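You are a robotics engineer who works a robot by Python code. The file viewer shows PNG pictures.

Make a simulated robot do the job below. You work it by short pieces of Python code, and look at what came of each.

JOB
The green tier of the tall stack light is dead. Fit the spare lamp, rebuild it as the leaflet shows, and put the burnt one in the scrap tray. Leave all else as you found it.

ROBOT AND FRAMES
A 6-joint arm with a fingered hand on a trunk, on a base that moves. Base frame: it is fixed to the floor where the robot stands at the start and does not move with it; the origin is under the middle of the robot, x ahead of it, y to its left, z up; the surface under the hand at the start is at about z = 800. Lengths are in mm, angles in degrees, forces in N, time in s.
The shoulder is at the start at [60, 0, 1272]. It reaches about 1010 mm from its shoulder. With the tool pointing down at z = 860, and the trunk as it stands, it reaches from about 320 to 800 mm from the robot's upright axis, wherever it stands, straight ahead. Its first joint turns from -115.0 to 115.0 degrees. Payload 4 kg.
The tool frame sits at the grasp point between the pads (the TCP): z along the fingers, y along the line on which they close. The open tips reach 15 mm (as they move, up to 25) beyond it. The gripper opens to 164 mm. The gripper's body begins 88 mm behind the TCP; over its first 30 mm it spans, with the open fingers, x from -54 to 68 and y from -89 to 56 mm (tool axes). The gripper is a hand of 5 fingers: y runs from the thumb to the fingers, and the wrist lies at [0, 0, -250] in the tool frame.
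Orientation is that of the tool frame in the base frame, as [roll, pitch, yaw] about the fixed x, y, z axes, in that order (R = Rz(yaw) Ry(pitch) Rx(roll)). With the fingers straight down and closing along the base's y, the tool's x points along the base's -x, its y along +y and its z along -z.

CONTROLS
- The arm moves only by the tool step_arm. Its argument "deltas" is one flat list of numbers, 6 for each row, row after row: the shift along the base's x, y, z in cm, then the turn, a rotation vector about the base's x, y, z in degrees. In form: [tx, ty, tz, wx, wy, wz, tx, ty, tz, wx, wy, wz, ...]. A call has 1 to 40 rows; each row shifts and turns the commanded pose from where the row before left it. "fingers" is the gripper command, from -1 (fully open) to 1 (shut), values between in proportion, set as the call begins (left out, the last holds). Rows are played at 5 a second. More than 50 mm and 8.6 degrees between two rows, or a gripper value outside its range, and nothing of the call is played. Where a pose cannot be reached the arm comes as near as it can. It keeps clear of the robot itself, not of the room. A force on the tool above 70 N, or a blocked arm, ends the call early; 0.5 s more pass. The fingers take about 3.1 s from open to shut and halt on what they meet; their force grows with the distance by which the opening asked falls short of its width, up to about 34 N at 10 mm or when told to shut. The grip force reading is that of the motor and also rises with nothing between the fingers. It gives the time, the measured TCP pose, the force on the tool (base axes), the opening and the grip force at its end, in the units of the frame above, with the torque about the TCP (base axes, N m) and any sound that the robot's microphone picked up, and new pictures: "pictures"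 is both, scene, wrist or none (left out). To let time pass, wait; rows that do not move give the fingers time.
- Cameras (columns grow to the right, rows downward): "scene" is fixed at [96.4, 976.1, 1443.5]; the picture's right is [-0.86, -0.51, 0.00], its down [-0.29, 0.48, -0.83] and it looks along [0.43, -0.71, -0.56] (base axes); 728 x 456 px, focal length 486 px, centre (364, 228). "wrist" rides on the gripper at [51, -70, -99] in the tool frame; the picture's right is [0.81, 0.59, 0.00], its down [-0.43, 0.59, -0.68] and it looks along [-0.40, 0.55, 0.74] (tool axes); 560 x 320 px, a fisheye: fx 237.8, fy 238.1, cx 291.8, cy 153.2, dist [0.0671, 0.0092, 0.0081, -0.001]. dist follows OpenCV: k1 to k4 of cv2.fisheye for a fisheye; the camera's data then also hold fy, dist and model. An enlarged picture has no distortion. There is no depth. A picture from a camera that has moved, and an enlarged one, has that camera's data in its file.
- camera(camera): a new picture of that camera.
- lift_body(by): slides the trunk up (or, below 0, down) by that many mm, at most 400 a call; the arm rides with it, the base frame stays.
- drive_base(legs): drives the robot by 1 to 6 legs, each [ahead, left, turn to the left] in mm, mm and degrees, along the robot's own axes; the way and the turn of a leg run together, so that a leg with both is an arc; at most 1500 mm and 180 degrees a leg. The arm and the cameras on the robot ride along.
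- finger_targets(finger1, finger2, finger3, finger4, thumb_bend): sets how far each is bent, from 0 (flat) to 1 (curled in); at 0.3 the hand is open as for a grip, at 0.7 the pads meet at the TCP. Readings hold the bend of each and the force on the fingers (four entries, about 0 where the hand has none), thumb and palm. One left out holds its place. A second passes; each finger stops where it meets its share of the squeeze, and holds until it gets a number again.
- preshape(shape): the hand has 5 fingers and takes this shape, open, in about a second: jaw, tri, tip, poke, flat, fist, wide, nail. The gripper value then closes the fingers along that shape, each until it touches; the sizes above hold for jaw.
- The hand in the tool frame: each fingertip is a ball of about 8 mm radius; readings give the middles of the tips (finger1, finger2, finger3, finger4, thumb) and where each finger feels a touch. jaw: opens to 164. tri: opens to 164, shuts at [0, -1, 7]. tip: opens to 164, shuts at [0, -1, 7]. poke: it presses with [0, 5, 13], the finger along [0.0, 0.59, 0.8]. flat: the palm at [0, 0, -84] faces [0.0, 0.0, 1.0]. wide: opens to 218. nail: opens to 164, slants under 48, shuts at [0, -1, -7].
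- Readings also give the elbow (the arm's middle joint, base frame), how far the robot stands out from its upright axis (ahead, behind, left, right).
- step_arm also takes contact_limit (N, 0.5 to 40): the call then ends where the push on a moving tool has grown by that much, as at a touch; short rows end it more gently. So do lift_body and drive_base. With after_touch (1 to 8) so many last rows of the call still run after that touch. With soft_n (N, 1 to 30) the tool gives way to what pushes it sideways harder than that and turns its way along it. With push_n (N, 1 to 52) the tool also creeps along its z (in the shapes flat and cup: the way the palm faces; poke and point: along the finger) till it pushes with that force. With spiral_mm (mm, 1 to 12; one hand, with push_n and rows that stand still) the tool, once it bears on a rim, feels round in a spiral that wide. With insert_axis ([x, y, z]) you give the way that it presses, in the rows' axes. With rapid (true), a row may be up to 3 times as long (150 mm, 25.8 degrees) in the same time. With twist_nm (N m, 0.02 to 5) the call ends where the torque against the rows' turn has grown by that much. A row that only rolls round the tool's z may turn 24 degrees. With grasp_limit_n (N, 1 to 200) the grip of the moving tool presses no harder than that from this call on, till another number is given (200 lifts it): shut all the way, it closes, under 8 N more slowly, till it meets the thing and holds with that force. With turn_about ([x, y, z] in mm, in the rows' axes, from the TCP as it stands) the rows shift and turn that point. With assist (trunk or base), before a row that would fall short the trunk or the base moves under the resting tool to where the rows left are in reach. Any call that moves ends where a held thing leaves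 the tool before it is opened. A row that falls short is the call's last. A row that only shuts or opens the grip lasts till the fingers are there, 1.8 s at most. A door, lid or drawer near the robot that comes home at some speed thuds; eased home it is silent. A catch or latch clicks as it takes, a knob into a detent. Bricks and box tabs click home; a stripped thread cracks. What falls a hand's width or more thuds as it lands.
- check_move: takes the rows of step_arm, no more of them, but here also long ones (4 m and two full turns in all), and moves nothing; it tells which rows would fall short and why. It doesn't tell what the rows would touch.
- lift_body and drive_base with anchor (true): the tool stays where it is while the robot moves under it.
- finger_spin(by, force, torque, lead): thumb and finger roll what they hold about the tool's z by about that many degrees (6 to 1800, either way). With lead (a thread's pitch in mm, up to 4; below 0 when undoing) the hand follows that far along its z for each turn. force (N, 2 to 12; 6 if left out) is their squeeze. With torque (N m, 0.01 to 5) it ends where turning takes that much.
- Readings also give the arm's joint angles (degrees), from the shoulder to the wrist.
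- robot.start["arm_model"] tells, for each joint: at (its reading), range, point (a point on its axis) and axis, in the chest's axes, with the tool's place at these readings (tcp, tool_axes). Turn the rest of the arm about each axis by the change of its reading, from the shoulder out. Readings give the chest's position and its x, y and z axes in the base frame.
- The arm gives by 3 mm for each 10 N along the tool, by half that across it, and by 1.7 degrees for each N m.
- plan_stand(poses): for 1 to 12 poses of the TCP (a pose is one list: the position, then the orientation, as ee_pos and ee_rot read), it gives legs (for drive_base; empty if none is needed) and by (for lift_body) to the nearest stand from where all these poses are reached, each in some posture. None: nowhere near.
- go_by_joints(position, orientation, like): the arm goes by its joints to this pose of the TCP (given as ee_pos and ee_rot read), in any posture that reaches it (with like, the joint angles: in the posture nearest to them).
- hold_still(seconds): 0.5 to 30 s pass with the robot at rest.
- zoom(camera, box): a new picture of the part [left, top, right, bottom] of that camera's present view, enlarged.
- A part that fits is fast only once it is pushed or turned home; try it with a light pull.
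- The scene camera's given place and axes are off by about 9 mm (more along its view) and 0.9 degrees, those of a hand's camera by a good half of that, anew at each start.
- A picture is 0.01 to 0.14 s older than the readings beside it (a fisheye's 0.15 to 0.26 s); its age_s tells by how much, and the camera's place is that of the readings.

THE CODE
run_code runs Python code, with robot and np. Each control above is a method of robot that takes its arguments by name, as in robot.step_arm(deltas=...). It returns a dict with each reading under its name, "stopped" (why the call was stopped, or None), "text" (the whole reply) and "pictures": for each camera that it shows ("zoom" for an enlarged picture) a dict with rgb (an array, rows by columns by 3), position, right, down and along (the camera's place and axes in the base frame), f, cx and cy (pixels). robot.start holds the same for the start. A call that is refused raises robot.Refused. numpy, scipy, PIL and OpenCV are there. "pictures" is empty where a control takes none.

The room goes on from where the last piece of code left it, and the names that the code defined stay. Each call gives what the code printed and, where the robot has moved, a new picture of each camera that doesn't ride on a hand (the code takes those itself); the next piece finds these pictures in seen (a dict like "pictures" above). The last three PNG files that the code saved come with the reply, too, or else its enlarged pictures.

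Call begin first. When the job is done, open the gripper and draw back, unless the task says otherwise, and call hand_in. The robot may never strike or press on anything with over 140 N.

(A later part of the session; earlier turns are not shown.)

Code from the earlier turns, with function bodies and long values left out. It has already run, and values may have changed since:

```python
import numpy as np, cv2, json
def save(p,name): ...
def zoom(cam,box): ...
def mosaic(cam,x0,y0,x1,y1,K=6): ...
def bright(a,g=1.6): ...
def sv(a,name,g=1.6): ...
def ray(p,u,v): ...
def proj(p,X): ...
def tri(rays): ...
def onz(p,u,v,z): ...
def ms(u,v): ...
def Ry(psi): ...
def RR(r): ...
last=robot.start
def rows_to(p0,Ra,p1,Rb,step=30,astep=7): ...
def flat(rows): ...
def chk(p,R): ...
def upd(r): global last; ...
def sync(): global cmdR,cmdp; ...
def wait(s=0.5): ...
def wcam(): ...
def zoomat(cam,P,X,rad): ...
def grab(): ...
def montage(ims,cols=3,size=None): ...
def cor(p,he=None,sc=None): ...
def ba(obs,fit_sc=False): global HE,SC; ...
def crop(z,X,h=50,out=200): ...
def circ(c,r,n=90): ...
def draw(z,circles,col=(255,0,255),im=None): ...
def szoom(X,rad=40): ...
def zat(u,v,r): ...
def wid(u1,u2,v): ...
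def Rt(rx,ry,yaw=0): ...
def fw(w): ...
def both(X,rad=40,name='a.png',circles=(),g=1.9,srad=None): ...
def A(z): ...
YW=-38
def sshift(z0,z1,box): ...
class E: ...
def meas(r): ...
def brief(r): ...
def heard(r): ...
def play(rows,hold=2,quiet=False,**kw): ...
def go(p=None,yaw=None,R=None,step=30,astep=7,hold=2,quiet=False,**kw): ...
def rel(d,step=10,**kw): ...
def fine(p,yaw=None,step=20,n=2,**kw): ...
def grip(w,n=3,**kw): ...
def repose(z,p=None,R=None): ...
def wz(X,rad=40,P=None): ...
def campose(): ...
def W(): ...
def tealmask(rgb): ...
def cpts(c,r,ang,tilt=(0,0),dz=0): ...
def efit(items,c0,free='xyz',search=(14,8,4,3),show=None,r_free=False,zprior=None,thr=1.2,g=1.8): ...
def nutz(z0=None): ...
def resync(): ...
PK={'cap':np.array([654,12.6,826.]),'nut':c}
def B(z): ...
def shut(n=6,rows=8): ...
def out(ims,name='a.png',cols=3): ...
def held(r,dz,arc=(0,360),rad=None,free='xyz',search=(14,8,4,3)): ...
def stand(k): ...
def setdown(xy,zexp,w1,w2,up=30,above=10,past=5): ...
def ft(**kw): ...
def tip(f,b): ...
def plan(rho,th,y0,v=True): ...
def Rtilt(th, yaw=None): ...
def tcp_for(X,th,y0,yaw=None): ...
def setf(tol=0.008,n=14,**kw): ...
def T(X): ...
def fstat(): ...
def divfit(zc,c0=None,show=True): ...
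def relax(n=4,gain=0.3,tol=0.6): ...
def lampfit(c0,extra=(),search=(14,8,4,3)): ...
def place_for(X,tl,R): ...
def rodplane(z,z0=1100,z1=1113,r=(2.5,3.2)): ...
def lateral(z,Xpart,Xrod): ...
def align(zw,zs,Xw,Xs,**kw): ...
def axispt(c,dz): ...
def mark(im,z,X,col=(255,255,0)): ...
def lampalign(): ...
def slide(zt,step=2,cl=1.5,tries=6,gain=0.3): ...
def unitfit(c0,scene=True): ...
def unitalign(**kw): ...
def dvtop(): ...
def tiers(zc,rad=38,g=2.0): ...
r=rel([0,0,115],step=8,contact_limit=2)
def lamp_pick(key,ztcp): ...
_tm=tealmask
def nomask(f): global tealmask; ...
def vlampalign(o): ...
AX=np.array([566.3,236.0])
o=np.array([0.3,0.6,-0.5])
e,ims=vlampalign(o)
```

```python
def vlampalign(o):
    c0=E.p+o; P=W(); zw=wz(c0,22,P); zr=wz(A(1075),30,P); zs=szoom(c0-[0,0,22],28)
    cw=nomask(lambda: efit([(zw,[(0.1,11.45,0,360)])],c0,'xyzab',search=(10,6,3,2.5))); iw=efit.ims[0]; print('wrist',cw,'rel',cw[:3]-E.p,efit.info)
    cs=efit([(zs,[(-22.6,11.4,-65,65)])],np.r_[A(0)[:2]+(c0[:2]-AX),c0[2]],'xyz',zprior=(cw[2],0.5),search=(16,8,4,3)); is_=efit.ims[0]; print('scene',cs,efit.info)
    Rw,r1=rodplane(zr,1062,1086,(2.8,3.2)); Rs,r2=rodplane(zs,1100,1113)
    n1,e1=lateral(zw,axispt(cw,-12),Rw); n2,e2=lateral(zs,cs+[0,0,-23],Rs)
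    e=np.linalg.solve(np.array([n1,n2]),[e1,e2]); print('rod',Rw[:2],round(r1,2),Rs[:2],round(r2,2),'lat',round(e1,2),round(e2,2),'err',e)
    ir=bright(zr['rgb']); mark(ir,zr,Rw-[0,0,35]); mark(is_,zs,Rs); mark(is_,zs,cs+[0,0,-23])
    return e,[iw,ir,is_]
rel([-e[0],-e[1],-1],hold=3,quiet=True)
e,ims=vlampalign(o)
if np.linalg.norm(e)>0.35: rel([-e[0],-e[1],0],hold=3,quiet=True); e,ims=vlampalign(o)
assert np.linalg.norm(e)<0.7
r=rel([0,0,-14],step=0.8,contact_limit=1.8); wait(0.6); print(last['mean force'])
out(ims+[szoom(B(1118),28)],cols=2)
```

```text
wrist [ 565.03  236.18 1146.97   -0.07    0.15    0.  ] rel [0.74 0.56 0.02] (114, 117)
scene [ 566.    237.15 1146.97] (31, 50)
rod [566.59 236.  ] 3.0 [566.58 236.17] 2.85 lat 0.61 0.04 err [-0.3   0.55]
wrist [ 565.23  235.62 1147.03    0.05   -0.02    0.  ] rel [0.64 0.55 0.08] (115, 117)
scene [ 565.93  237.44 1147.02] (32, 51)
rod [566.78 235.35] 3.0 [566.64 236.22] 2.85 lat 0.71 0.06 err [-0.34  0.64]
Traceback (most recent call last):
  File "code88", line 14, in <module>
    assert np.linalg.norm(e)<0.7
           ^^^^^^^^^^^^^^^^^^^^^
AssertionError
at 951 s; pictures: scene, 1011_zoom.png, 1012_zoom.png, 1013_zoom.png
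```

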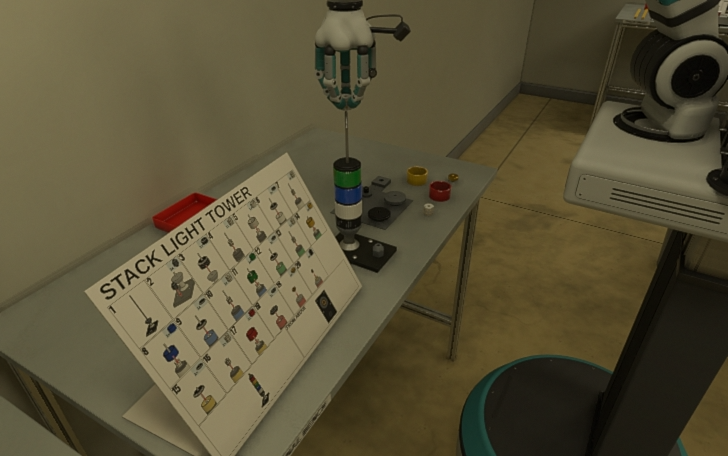

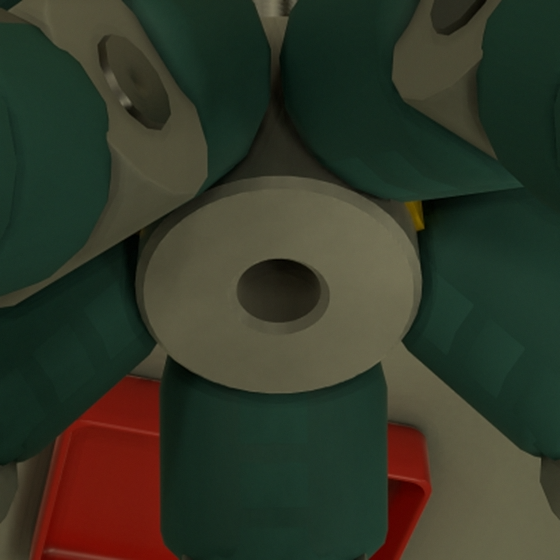

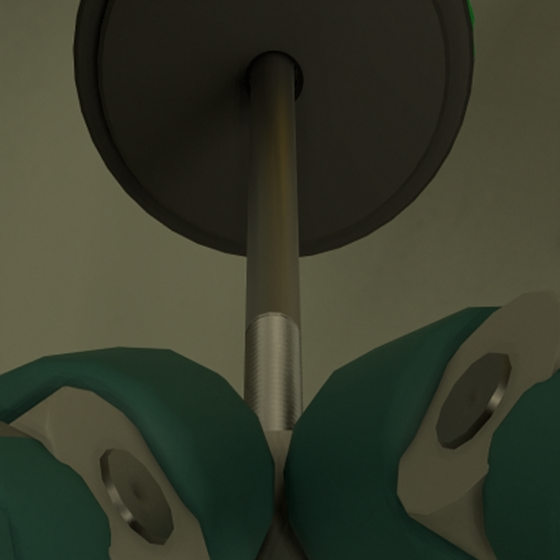

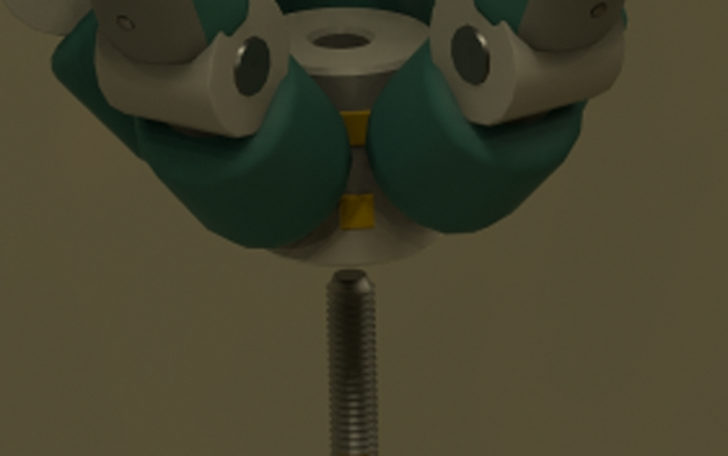

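```python
r=rel([0,0,-14],step=0.8,contact_limit=1.8); wait(0.6); print(last['mean force'])
ims=[szoom(B(1118),28)]
if not r['stopped']:
    relax(gain=0.2)
    ok=slide(1044,step=2.5,cl=2,gain=0.2); print(ok,E.p)
    if ok:
        r=rel([0,0,-8],step=0.6,contact_limit=1.8); wait(0.5); print(last['mean force'],last['finger forces'])
zs=szoom(B(1025),30); ims.append(draw(zs,[(A(1013.8),11.5)],im=bright(zs['rgb'],2)))
out(ims)
```

```text
t 955.0 est [ 564.6  235.2 1132.8] read [565.0, 236.2, 1132.0] [179.9, 0.1, 142.2] F [-0.19, 0.16, 0.02] w 12.4 ff [3.8, 6.1, 5.3, 5.4, 5.3, 0.1] stop 
[0.19, 0.17, 0.16]
bend [0.66, 0.65, 0.65, 0.65, 0.67] ff [3.7, 6.0, 5.2, 5.5, 5.2, 0.0] F [-0.13, -0.07, 0.04] T [-0.02, 0.0, -0.03] ['touch: [[8.4, -3.3, 6.2], [5.7, 11.4, 8.2], [-8.4, 10.3, 7.1], [-11.7, -2.2, 8.0], [1.5, -9.6, 6.9]]'] [[10.6, 13.6, 7.9], [-10.2, 15.1, 6.1], [-0.4, -15.4, 7.2]]
t 961.4 est [ 564.6  235.2 1079.1] read [566.3, 235.0, 1079.1] [179.9, 0.1, 142.2] F [-2.3, -1.4, -0.4] w 12.9 ff [3.6, 5.7, 5.0, 5.7, 5.5, 0.1] stop stopped in row 23: the force on the tool changed by as much 
stop at 1079.1 [-1.45 -1.88 -1.04]
bend [0.66, 0.65, 0.65, 0.65, 0.67] ff [3.4, 6.2, 5.4, 6.1, 4.8, 0.1] F [-0.02, 0.27, -0.27] T [0.01, -0.01, 0.03] ['touch: [[9.1, -3.9, 6.0], [6.3, 11.0, 8.2], [-8.9, 9.8, 6.7], [-10.9, -2.1, 7.9], [1.2, -9.1, 6.6]]'] [[10.6, 13.6, 7.9], [-10.2, 15.1, 6.1], [-0.4, -15.4, 7.2]]
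True [ 564.56  234.91 1044.06]
t 972.1 est [ 564.6  234.9 1036.5] read [565.4, 235.3, 1036.5] [179.9, 0.1, 142.2] F [-0.5, -0.6, 1.5] w 12.7 ff [3.3, 6.7, 5.3, 6.6, 5.0, 0.0] stop stopped in row 15: the force on the tool changed by as much 
[0.07, -0.59, 1.2] [3.3, 6.8, 5.4, 6.6, 4.9, 0.1]
at 973 s; pictures: scene, a.png
```

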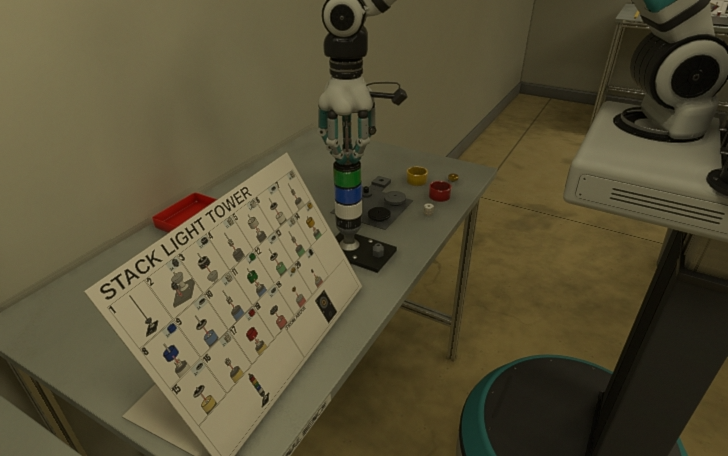

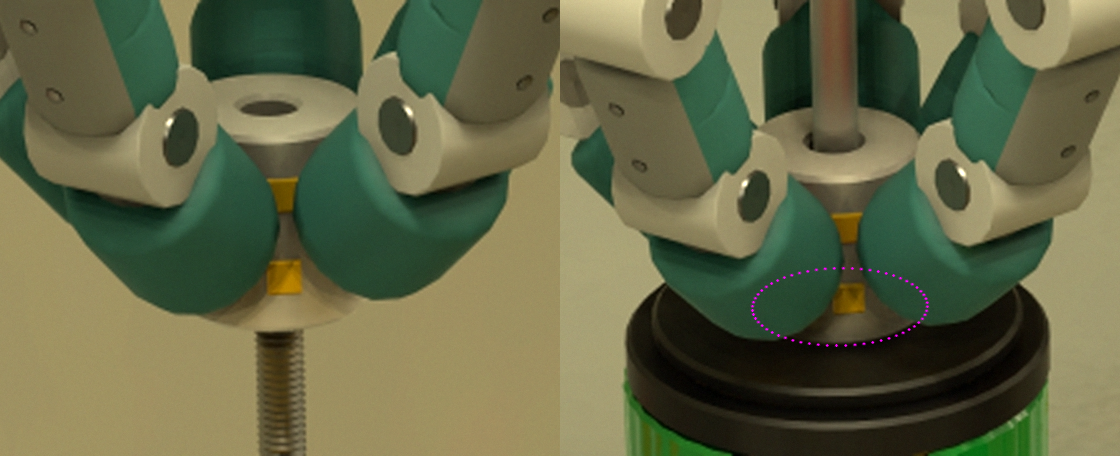

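```python
grip(30,3); grip(46,3)
r=rel([0,0,30],step=3,contact_limit=2,quiet=True); assert not r['stopped']
zs=szoom(B(1025),30); ims=[draw(zs,[(A(1013.8),11.5),(A(1037.5),11.5)],im=bright(zs['rgb'],2))]
go(B(1165),YW,step=15,quiet=True)
def lens_pick(key,ztcp):
    X=PK[key]
    go([X[0],X[1],1160],YW,quiet=True); grip(74,3,grasp_limit_n=20); go([X[0],X[1],900],YW,quiet=True); W(); go([X[0],X[1],865],YW,step=10,hold=3,quiet=True)
    z=wz([X[0],X[1],828],42); c=efit([(z,[(0,28.2,70,290)])],[X[0],X[1],831],'xy'); print('lens at',c,efit.info); ims=efit.ims
    assert efit.info[0]>45
    r=go([c[0],c[1],ztcp],YW,step=3,contact_limit=2,quiet=True); assert not r['stopped']
    shut(5,rows=9)
    r=rel([0,0,15],step=2,quiet=True)
    o=held(28.2,831-ztcp,arc=(70,290))
    return o,ims+efit.ims
o,i2=lens_pick('yellow',830.5); out(ims+i2)
```

```text
lens at [ 573.39 -126.    831.  ] (73, 74)
w 50.9 ff [4.3, 5.8, 4.1, 4.4, 5.3, 0.0] F [-0.17, 0.08, 0.16] ['touch: [[25.1, -7.9, 6.0], [16.1, 22.7, 7.2], [-15.6, 22.8, 6.1], [-27.5, -9.3, 7.0], [-0.7, -27.9, 7.6]]'] [[31.3, -10.0, 6.6], [19.5, 26.0, 7.1], [-19.7, 28.2, 5.9], [-33.0, -10.7, 6.8], [-0.4, -34.2, 7.3]]
in hand [ 1.14 -1.03  1.38] [] (44, 48)
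at 997 s; pictures: scene, a.png
```

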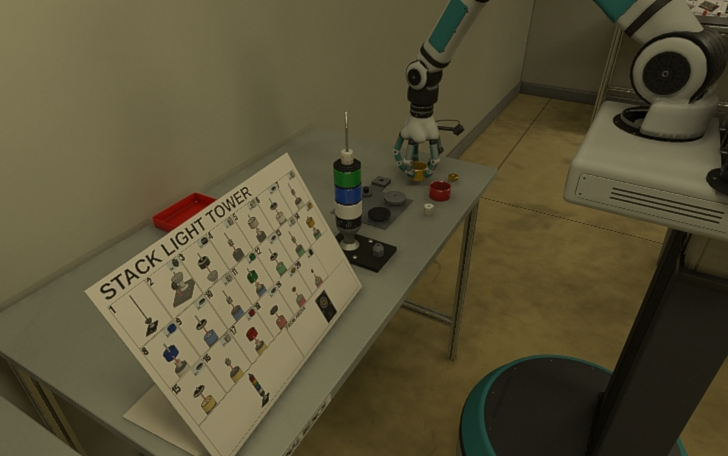

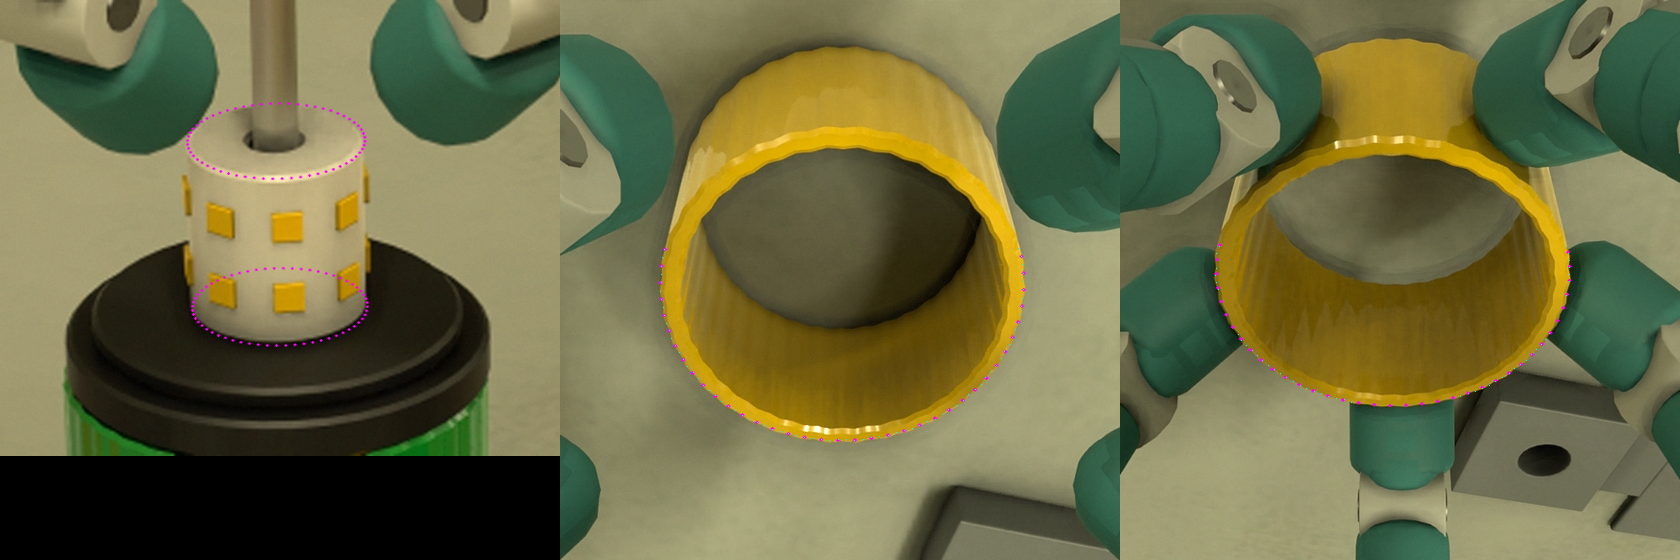

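```python
def lensalign(o,zseat_bot):
    c0=E.p+o; zw=wz(c0-[0,0,22],52); zs=szoom(c0-[0,0,33],38)
    cw=efit([(zw,[(0,28.2,70,290),(0.3,28.0,-30,30),(-31.3,28.1,-30,30)])],c0,'xyzab',search=(10,6,4,3)); iw=efit.ims[0]; print('wrist',cw,efit.info)
    cb=efit([(zw,[(0,28,-40,40)])],B(zseat_bot-0.8),'xy',search=(8,6,4,3)); print('seat w',cb,efit.info); ib=efit.ims[0]
    cs=efit([(zs,[(-31.3,28.1,-90,90)])],cw[:3],'xyz',zprior=(cw[2],0.5),search=(16,8,4,3)); is_=efit.ims[0]; print('scene',cs,efit.info)
    cbs=efit([(zs,[(0,28,-90,90)])],A(zseat_bot),'xy',search=(8,6,4,3)); print('seat s',cbs,efit.info)
    n1,e1=lateral(zw,axispt(cw,-31),cb); n2,e2=lateral(zs,cs+[0,0,-31],cbs)
    e=np.linalg.solve(np.array([n1,n2]),[e1,e2]); print('lat',round(e1,2),round(e2,2),'err',e)
    return e,[iw,ib,is_]
go([573,-100,1165],YW,quiet=True); go(B(1165)-[*o[:2],0],YW,step=25,quiet=True); W()
go(B(1150)-[*o[:2],0],YW,step=6,quiet=True)
r=go(B(1051)-[*o[:2],0],YW,step=4,contact_limit=2,hold=3); assert not r['stopped']
e,ims=lensalign(o,1005.5); out(ims)
```

```text
t 1010.4 est [ 565.2  236.9 1050.7] read [565.3, 236.3, 1049.8] [-179.9, 0.0, 142.0] F [-0.25, -0.09, -0.47] w 52.0 ff [3.6, 5.8, 4.3, 4.9, 5.5, 0.0] stop 
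wrist [ 566.09  235.76 1052.4    -0.24   -0.53    0.  ] (84, 84)
seat w [ 566.61  236.28 1004.7 ] (25, 27)
scene [ 567.65  234.3  1052.38] (55, 61)
seat s [ 566.49  237.31 1005.5 ] (54, 60)
lat -0.56 -0.65 err [-0.34 -0.68]
at 1010 s; pictures: scene, a.png
```

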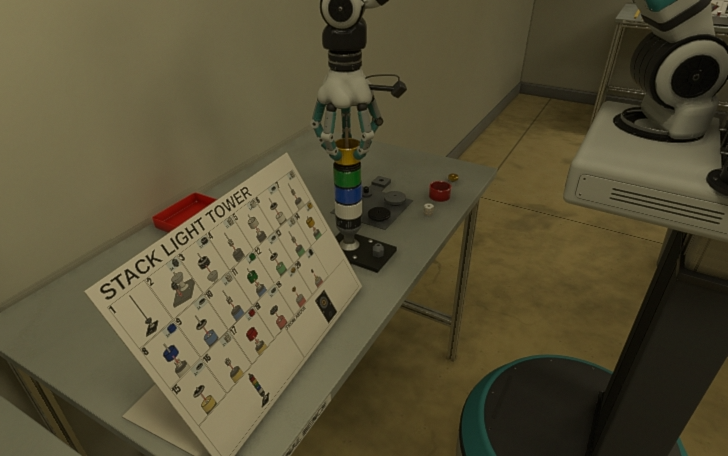

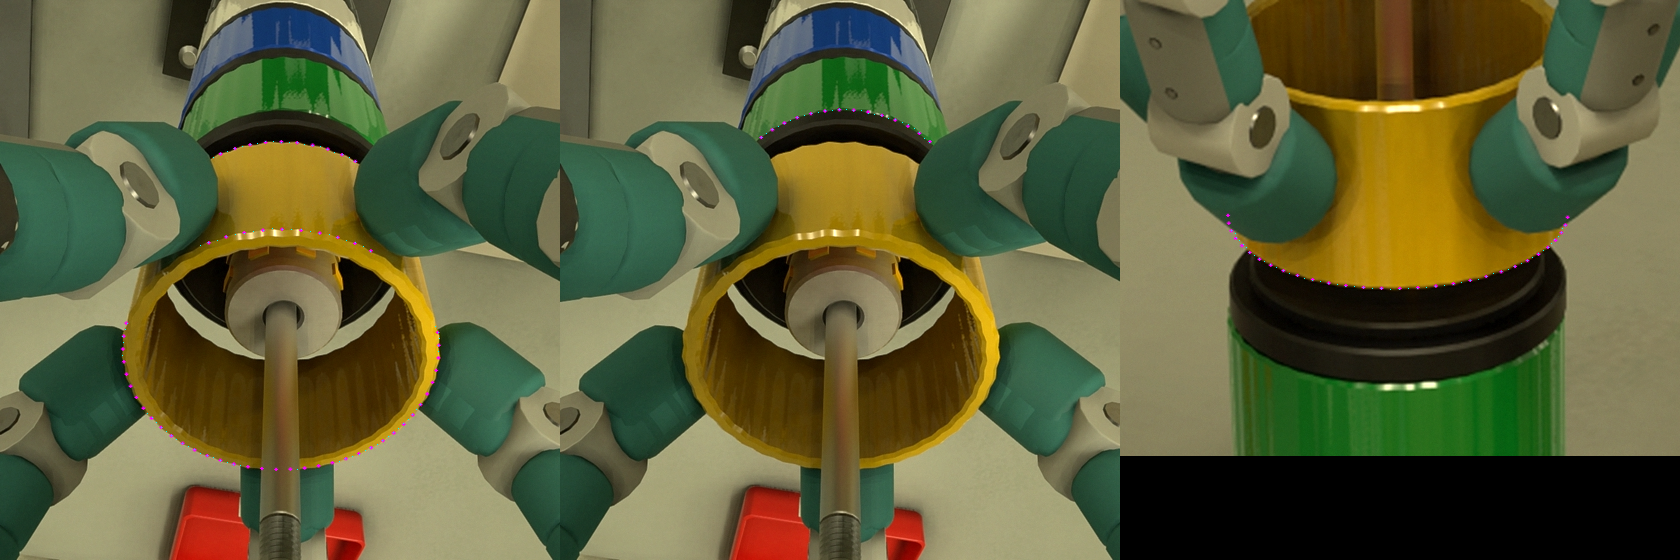

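```python
rel([-e[0]*0.8,-e[1]*0.8,-3],quiet=True)
r=rel([0,0,-10],step=0.6,contact_limit=2); wait(0.5); print(last['mean force'])
ims=[tiers(1025)]
if r['stopped'] and abs(E.p[2]-1040.5)<1.8:
    grip(60,3); grip(74,3); rel([0,0,35],step=4,contact_limit=2,quiet=True)
    ims+=[tiers(1025),wz(B(1025),45)]
out(ims)
```

```text
t 1015.1 est [ 565.3  237.2 1039.7] read [564.5, 237.4, 1039.7] [-179.9, 0.0, 142.0] F [0.0, -0.4, -0.9] w 51.6 ff [3.4, 4.4, 3.4, 3.7, 4.1, 0.0] stop stopped in row 17: the force on the tool changed by as much 
[-0.25, 0.07, 0.11]
at 1021 s; pictures: scene, a.png
```

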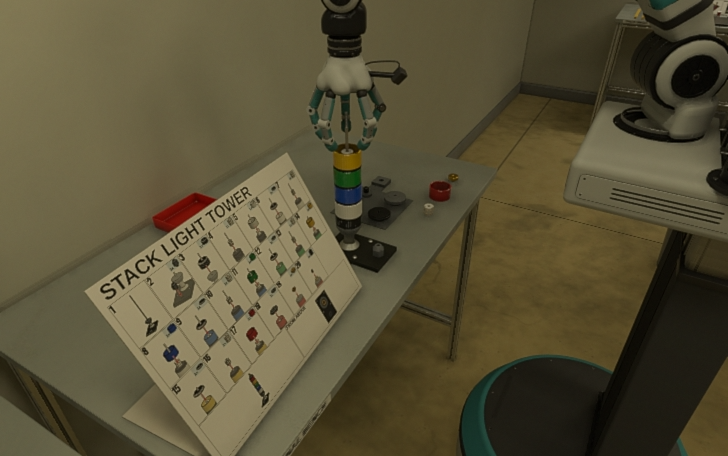

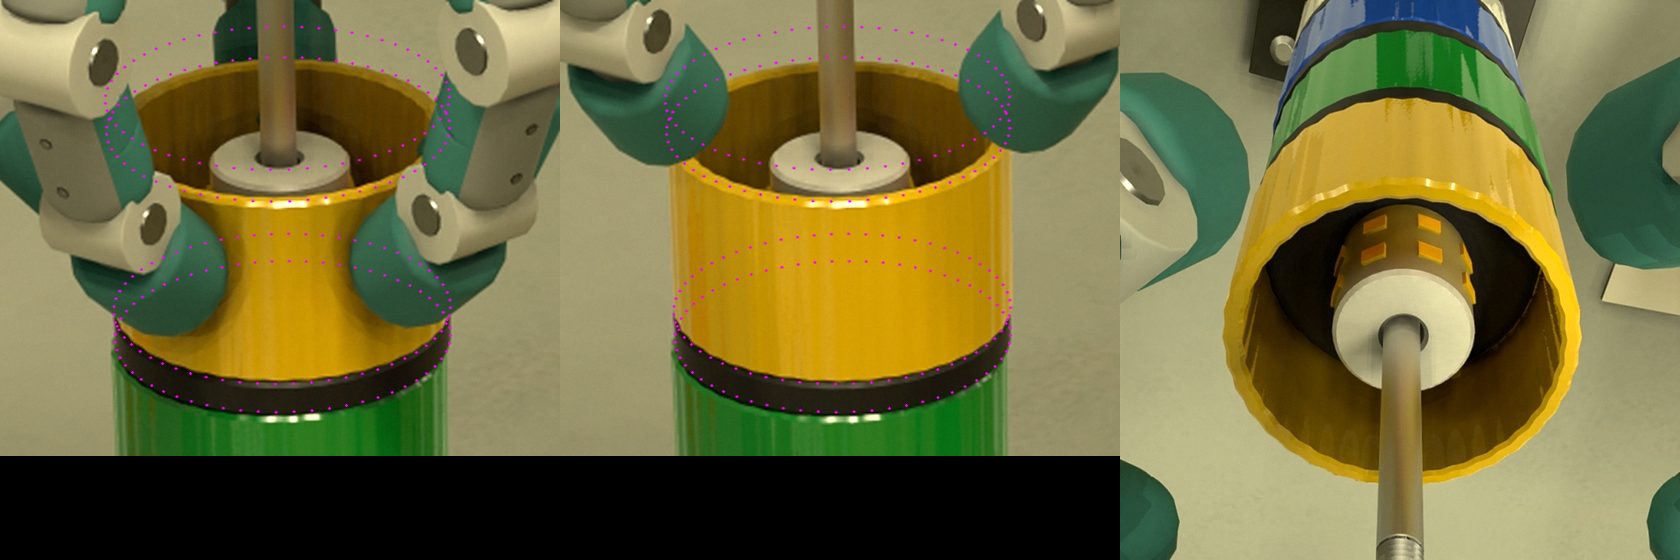

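```python
def disc_pick(key,ztcp,zr,r,arc,force=4):
    X=PK[key]
    go(B(1165),YW,step=15,quiet=True)
    go([X[0],X[1],1160],YW,quiet=True); grip(73,3,grasp_limit_n=20); go([X[0],X[1],900],YW,quiet=True); W(); go([X[0],X[1],853],YW,step=10,hold=3,quiet=True)
    z=wz([X[0],X[1],zr],42); c=efit([(z,[(0,r,*arc)])],[X[0],X[1],zr],'xyz',zprior=(zr,0.5)); print('disc at',c,efit.info); ims=efit.ims
    assert efit.info[0]>45
    rr=go([c[0],c[1],ztcp],YW,step=3,contact_limit=2,quiet=True); assert not rr['stopped']
    shut(force,rows=9)
    rr=rel([0,0,15],step=1.5,quiet=True,contact_limit=3)
    o=held(r,zr-ztcp,arc=arc)
    return o,ims+efit.ims
def discalign(o,r,circ_s,arc):
    c0=E.p+o; P=W(); zw=wz(c0,40,P); zr=wz(A(1088),25,P); zs=szoom(c0-[0,0,14],38)
    cw=efit([(zw,[(0,r,*arc)])],c0,'xyzab',search=(10,6,3,2.5)); iw=efit.ims[0]; print('wrist',cw,'rel',cw[:3]-E.p,efit.info)
    cs=efit([(zs,circ_s)],np.r_[A(0)[:2]+(c0[:2]-AX),c0[2]],'xyz',zprior=(cw[2]+0.5,0.5),search=(14,8,4,3)); is_=efit.ims[0]; print('scene',cs,efit.info)
    return cw,cs,zw,zr,zs,[iw,is_,bright(zr['rgb'])]
o,ims=disc_pick('div15',823.3,817.8,28,(50,310))
go([568,100,1160],YW,quiet=True); go(B(1160)-[*o[:2],0],YW,step=25,quiet=True); W()
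go(B(1138)-[*o[:2],0],YW,step=5,hold=3)
cw,cs,zw,zr,zs,i2=discalign(o,28,[(-4.6,28,-25,25),(-7.4,24.4,-30,30),(3.9,24.3,110,250),(3.9,24.3,-40,40)],(40,320))
out(ims+i2)
```

```text
disc at [567.99  95.94 818.65] (84, 95)
w 48.5 ff [3.3, 5.3, 3.4, 4.4, 5.5, 0.0] F [-0.1, 0.01, 0.01] ['touch: [[26.0, -7.1, 5.8], [16.9, 21.5, 6.9], [-15.6, 21.9, 6.5], [-27.1, -8.6, 7.3], [-0.5, -26.1, 6.5]]'] [[30.5, -9.9, 6.3], [20.5, 27.9, 6.9], [-19.6, 26.7, 5.7], [-32.1, -9.7, 6.8], [-0.2, -31.7, 7.6]]
in hand [-0.09  0.2  -4.07] [] (48, 48)
t 1043.4 est [ 566.3  236.  1138.1] read [565.7, 236.9, 1138.5] [-179.9, 0.0, 142.0] F [0.19, -0.05, -0.14] w 47.3 ff [3.5, 5.7, 2.9, 4.6, 5.5, 0.0] stop 
wrist [ 566.4   235.82 1133.75    0.32   -0.05    0.  ] rel [ 0.22  0.02 -4.58] (51, 53)
scene [ 567.38  234.99 1134.14] (64, 93)
at 1043 s; pictures: scene, a.png
```

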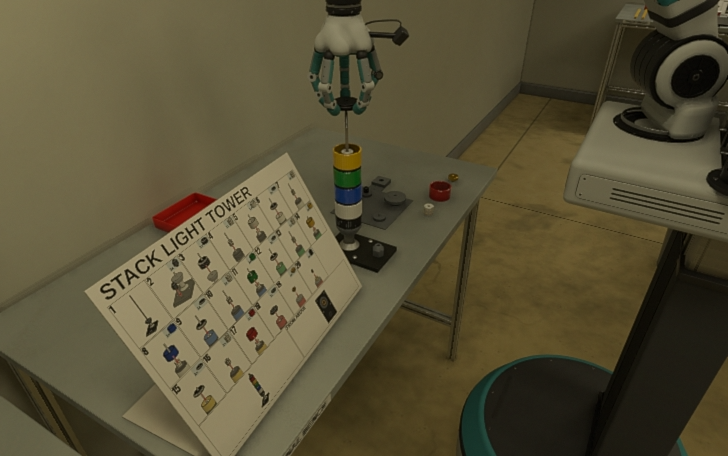

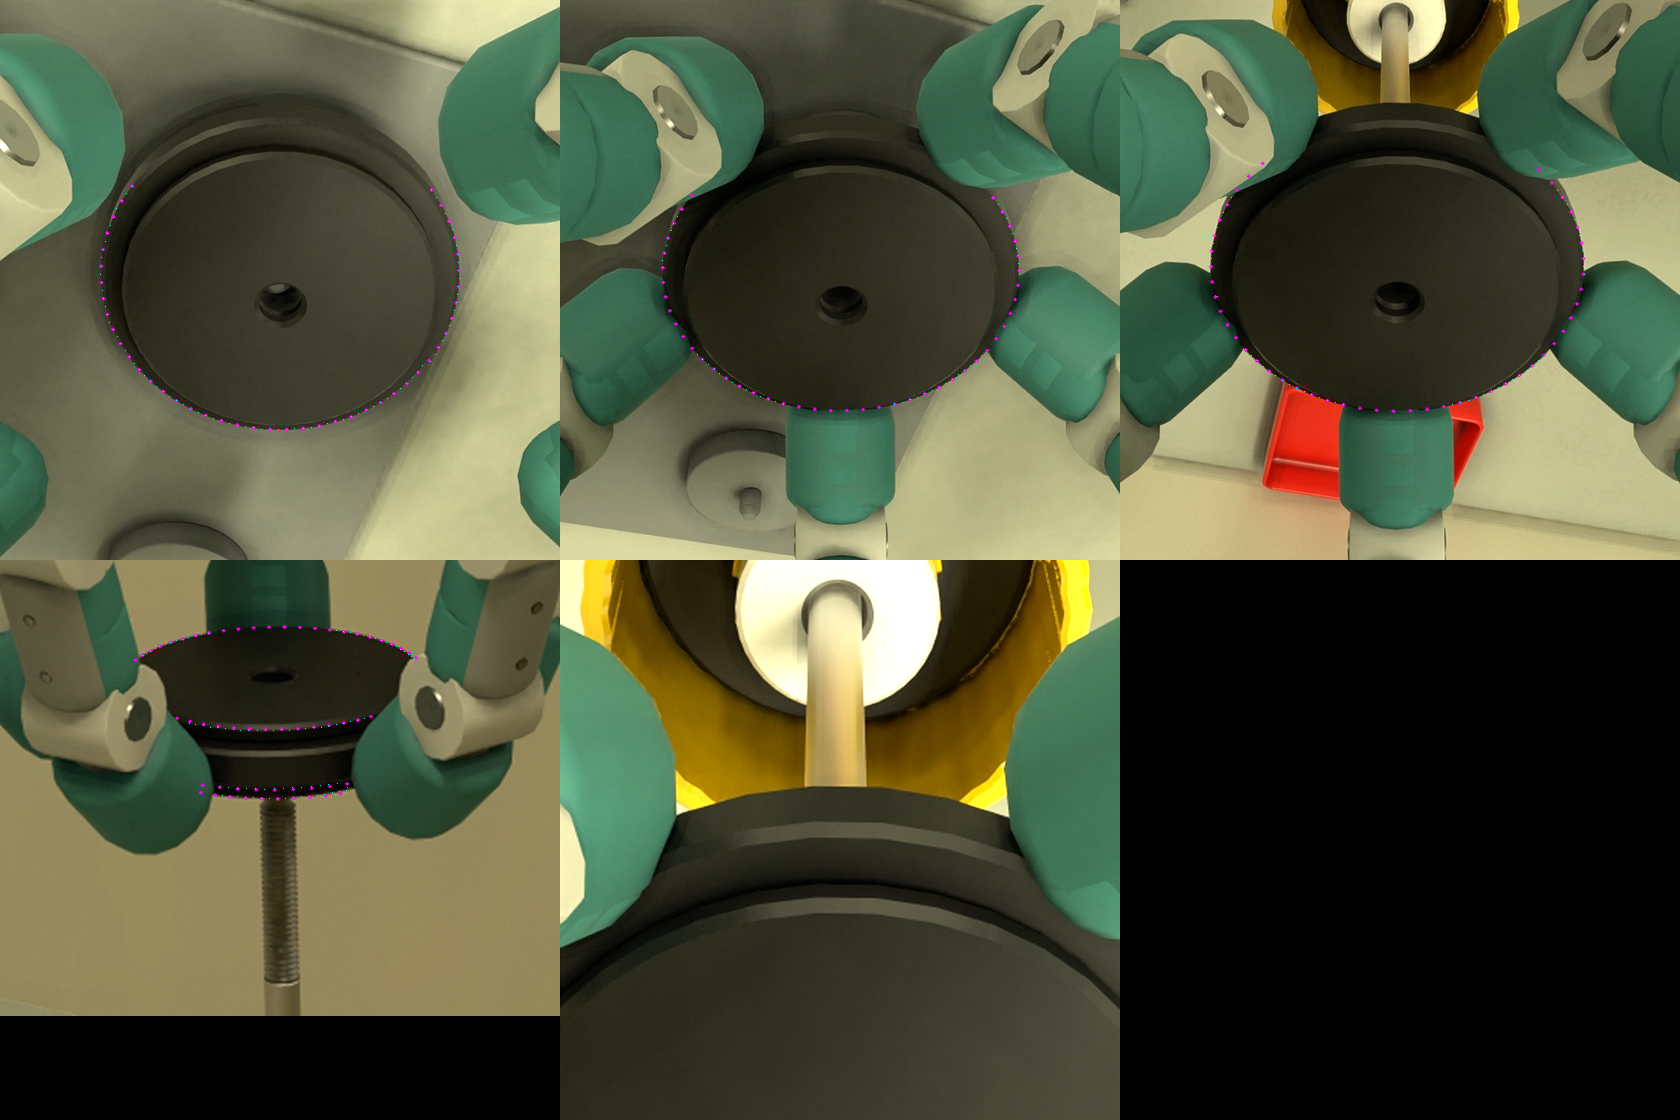

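```python
def discerr(cw,cs,zw,zs,rz=(1050,1066)):
    zr=wz(A(np.mean(rz)),18)
    Rw,r1=rodplane(zr,*rz,(2.8,3.2)); Rs,r2=rodplane(zs,1096,1108)
    n1,e1=lateral(zw,axispt(cw,-5),Rw); n2,e2=lateral(zs,cs,Rs)
    e=np.linalg.solve(np.array([n1,n2]),[e1,e2]); print('rod',Rw[:2],round(r1,2),Rs[:2],round(r2,2),'lat',round(e1,2),round(e2,2),'err',e); return e,Rs
e,Rs=discerr(cw,cs,zw,zs)
print('hole in scene',lateral(zs,onz(cor(zs),272+84,115,cs[2]+3.9),Rs))
assert np.linalg.norm(e)<1.5
rel([-e[0],-e[1],-3],quiet=True)
r=rel([0,0,-18],step=0.8,contact_limit=1.8); wait(0.6); print(last['mean force'])
ims=[szoom(B(1115),38)]
if not r['stopped']:
    relax(gain=0.2)
    ok=slide(1062,step=2.5,cl=2,gain=0.2); print(ok,E.p)
    ims.append(tiers(1045))
    if ok:
        r=rel([0,0,-13],step=0.6,contact_limit=2); wait(0.5); print(last['mean force'],last['finger forces'])
        ims.append(tiers(1045))
out(ims)
```

```text
rod [566.64 235.81] 2.95 [566.61 236.2 ] 2.85 lat 0.11 -0.01 err [-0.07  0.09]
hole in scene (array([0.84, 0.54]), np.float64(0.461494443099798))
t 1049.6 est [ 566.3  235.9 1117.1] read [566.7, 236.6, 1116.7] [-179.9, 0.0, 142.0] F [0.19, 0.4, -0.21] w 47.8 ff [3.5, 5.3, 3.1, 4.4, 5.5, 0.0] stop 
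[0.16, -0.04, -0.41]
bend [0.58, 0.57, 0.57, 0.57, 0.59] ff [3.6, 5.3, 3.0, 4.3, 5.4, 0.0] F [-0.01, 0.06, -0.21] T [0.01, -0.02, 0.0] ['touch: [[26.2, -8.0, 7.3], [17.0, 22.1, 6.2], [-15.4, 21.6, 7.4], [-27.2, -8.9, 7.0], [-1.3, -26.7, 7.0]]'] [[20.1, 26.8, 6.8], [-20.2, 27.4, 7.2], [-0.2, -31.7, 7.6]]
True [ 566.26  236.03 1061.95]
t 1060.0 est [ 566.3  236.  1052. ] read [566.4, 236.3, 1052.0] [-179.9, 0.0, 142.0] F [-1.4, -0.2, -0.3] w 48.0 ff [4.1, 4.6, 3.0, 4.6, 5.7, 0.0] stop stopped in row 17: the force on the tool changed by as much 
[-0.54, -0.34, 0.24] [3.8, 5.1, 3.4, 4.7, 4.8, 0.0]
at 1060 s; pictures: scene, a.png
```

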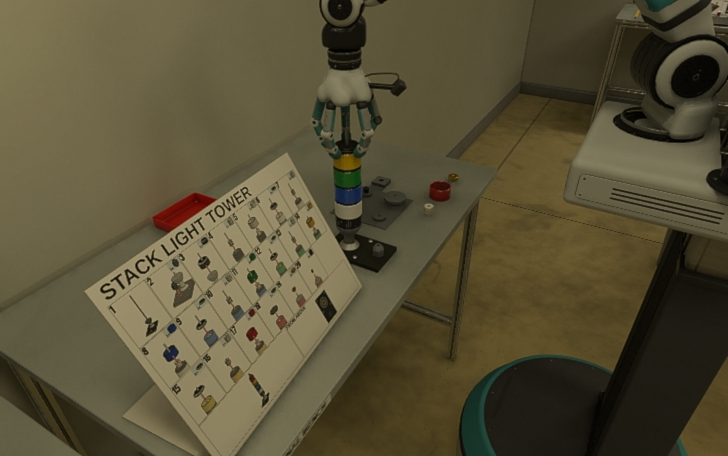

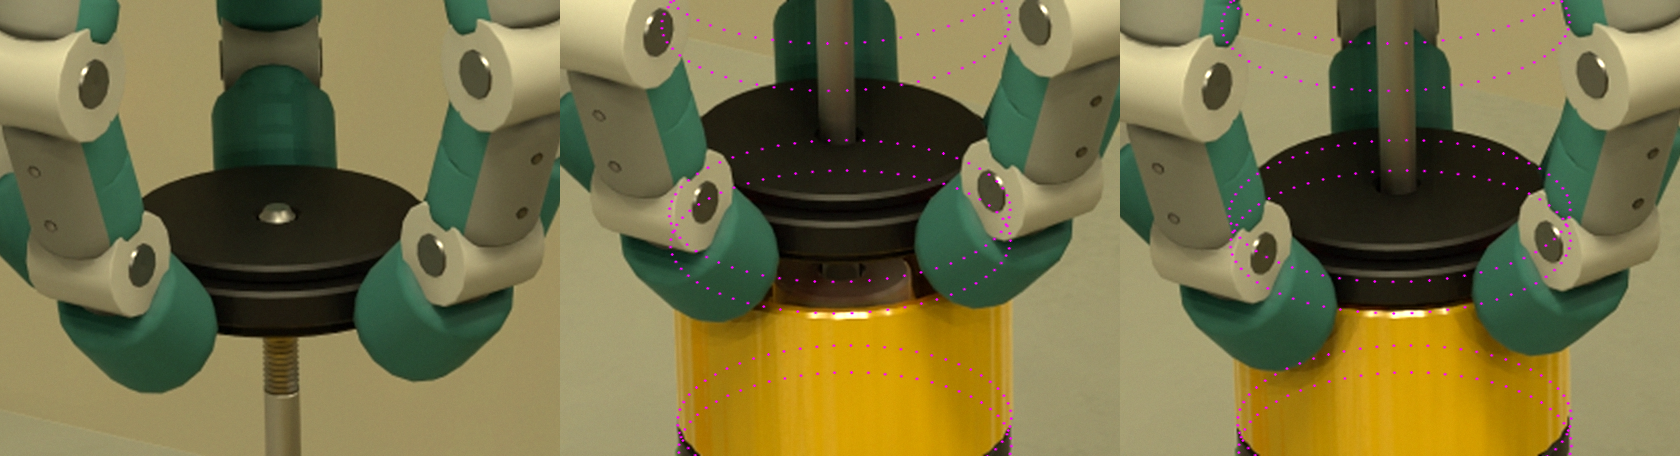

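```python
grip(60,3); grip(73,3); rel([0,0,35],step=4,contact_limit=2,quiet=True)
ims=[tiers(1035),wz(B(1040),45)]
go(B(1165),YW,step=15,quiet=True); go([476,15,1160],YW,quiet=True); grip(44,3,grasp_limit_n=20)
o,i2=lamp_pick('lampR',822.5); print(o)
out(ims+i2,cols=2)
```

```text
lamp at [475.56  14.81 823.3 ] (111, 119)
w 16.2 ff [2.8, 4.9, 3.8, 4.3, 4.0, 0.0] F [0.12, -0.19, 0.48] ['touch: [[11.6, -3.2, 7.3], [7.2, 8.0, 8.4], [-6.0, 7.8, 7.1], [-9.9, -3.0, 7.8], [1.7, -11.8, 6.6]]'] [[16.8, -4.6, 7.0], [10.5, 13.7, 8.3], [-8.7, 12.1, 6.9], [-14.2, -5.3, 6.6], [0.2, -18.4, 6.5]]
in hand [-2.75 -0.1   3.46] [0.86 0.07] (73, 100)
[-2.75 -0.1   3.46]
at 1083 s; pictures: scene, a.png
```

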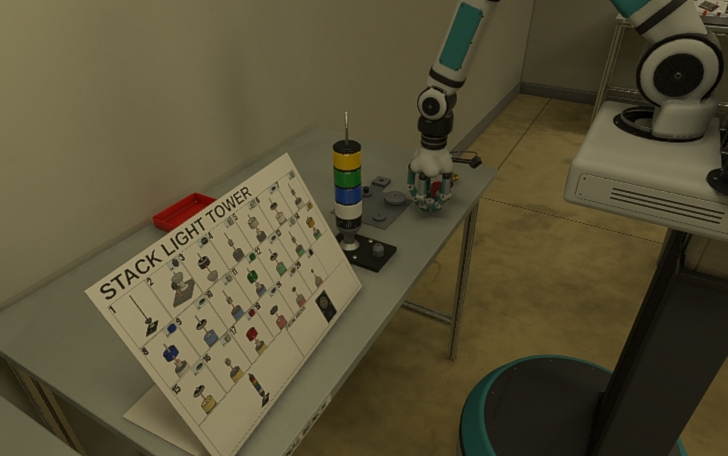

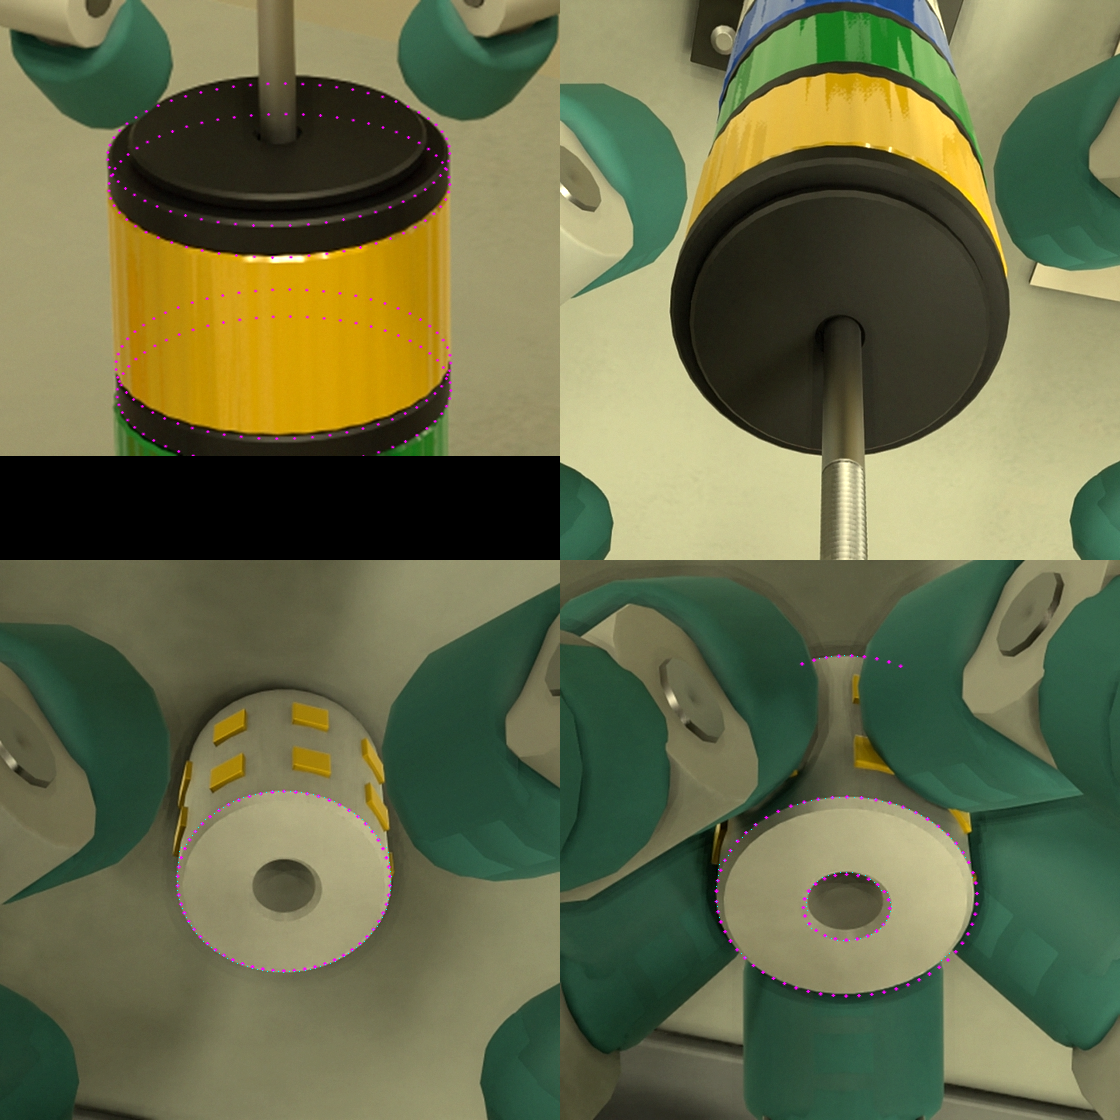

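```python
o=np.array([-1.3,0,1.5])
go([480,40,1165],YW,quiet=True); go(B(1165)-[*o[:2],0],YW,step=20,quiet=True); W()
go(B(1147)-[*o[:2],0],YW,step=5,hold=3)
e,ims=vlampalign(o)
if np.linalg.norm(e)>0.4:
    rel([-e[0],-e[1],-1.5],hold=3,quiet=True); e,ims=vlampalign(o)
out(ims)
```

```text
t 1090.4 est [ 567.6  236.  1146.9] read [567.5, 236.1, 1146.7] [179.7, -0.1, 142.2] F [0.08, -0.28, -0.24] w 15.4 ff [3.7, 6.5, 4.4, 5.4, 5.8, 0.1] stop 
wrist [ 565.17  235.54 1150.05    0.45   -1.21    0.  ] rel [-2.83 -0.27  3.  ] (119, 120)
scene [ 566.09  235.72 1150.05] (28, 37)
rod [566.45 236.46] 3.0 [566.68 236.24] 2.85 lat -0.5 -0.78 err [-0.49 -0.67]
wrist [ 565.65  236.07 1148.57    0.5    -1.23    0.  ] rel [-2.78 -0.26  2.93] (120, 120)
scene [ 566.71  235.99 1148.57] (27, 39)
rod [566.53 236.19] 3.0 [566.58 236.17] 2.85 lat 0.17 0.01 err [-0.08  0.15]
at 1091 s; pictures: scene, a.png
```

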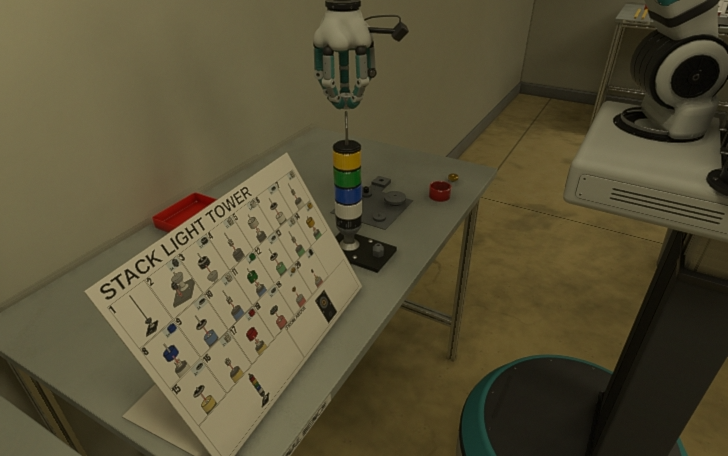

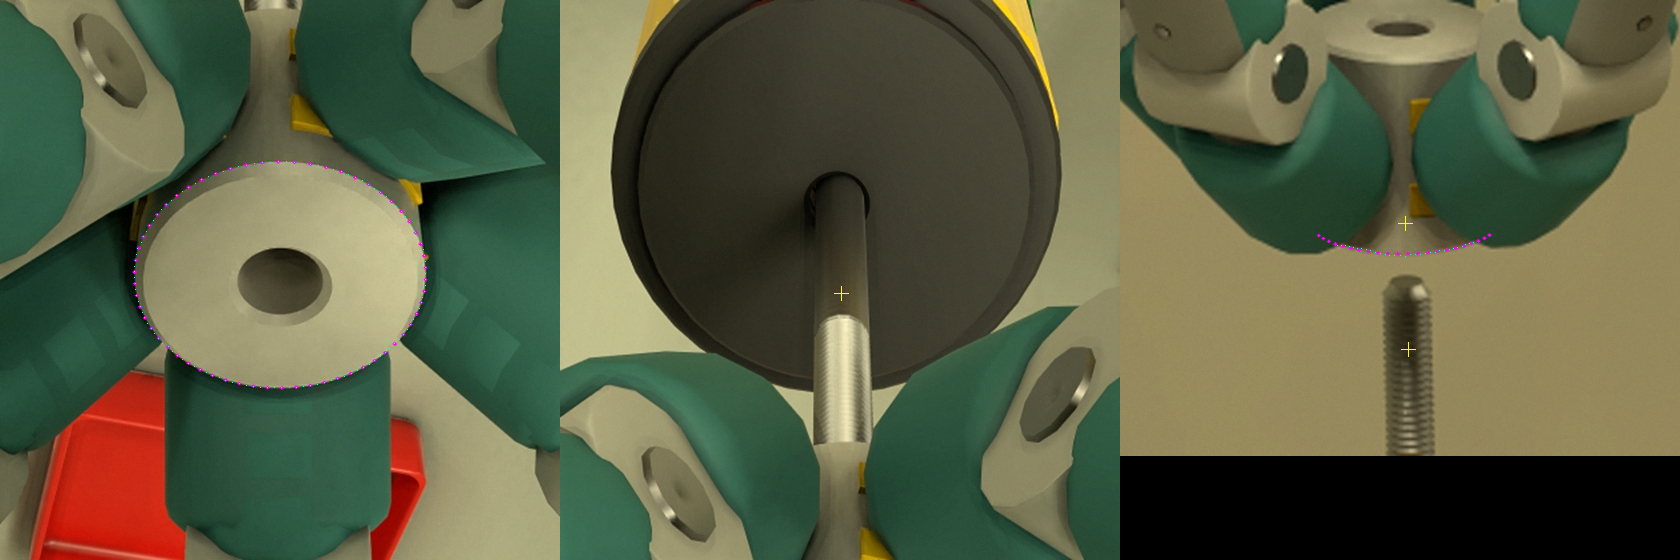

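```python
r=rel([0,0,-16],step=0.8,contact_limit=1.8); wait(0.6); print(last['mean force'])
ims=[szoom(B(1118),28)]
if not r['stopped']:
    relax(gain=0.2)
    ok=slide(1080,step=2.5,cl=2,gain=0.2); print(ok,E.p)
    if ok:
        r=rel([0,0,-11],step=0.6,contact_limit=1.8); wait(0.5); print(last['mean force'],last['finger forces'])
        if abs(E.p[2]-1072.8)<2:
            grip(30,3); grip(46,3); rel([0,0,35],step=3,contact_limit=2,quiet=True)
zs=szoom(B(1062),30); ims.append(draw(zs,[(A(1051.8),11.5),(A(1075.5),11.5)],im=bright(zs['rgb'],2)))
out(ims)
```

```text
t 1095.9 est [ 568.4  236.4 1129.6] read [567.8, 236.8, 1129.4] [179.8, -0.1, 142.2] F [-0.41, 0.31, -0.35] w 16.2 ff [3.9, 6.6, 4.0, 5.7, 5.2, 0.1] stop 
[0.1, -0.08, -0.42]
bend [0.65, 0.65, 0.66, 0.66, 0.66] ff [4.0, 6.9, 4.3, 5.6, 5.8, 0.0] F [0.03, 0.0, 0.16] T [-0.03, -0.03, -0.01] ['touch: [[12.7, -3.6, 7.3], [9.4, 8.0, 7.1], [-6.1, 8.1, 6.8], [-8.4, -3.1, 6.9], [2.0, -12.1, 6.9]]'] [[11.0, 13.4, 7.0], [-7.9, 13.0, 7.0], [0.5, -18.2, 7.0]]
True [ 568.3   236.46 1079.96]
t 1105.5 est [ 568.3  236.5 1071.4] read [567.4, 236.9, 1071.4] [179.8, -0.1, 142.2] F [-0.5, -2.0, -0.4] w 16.6 ff [3.8, 6.9, 3.8, 5.9, 6.3, 0.0] stop stopped in row 16: the force on the tool changed by as much 
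[-0.25, -0.74, -0.37] [3.8, 6.7, 3.6, 5.9, 6.2, 0.1]
at 1112 s; pictures: scene, a.png
```

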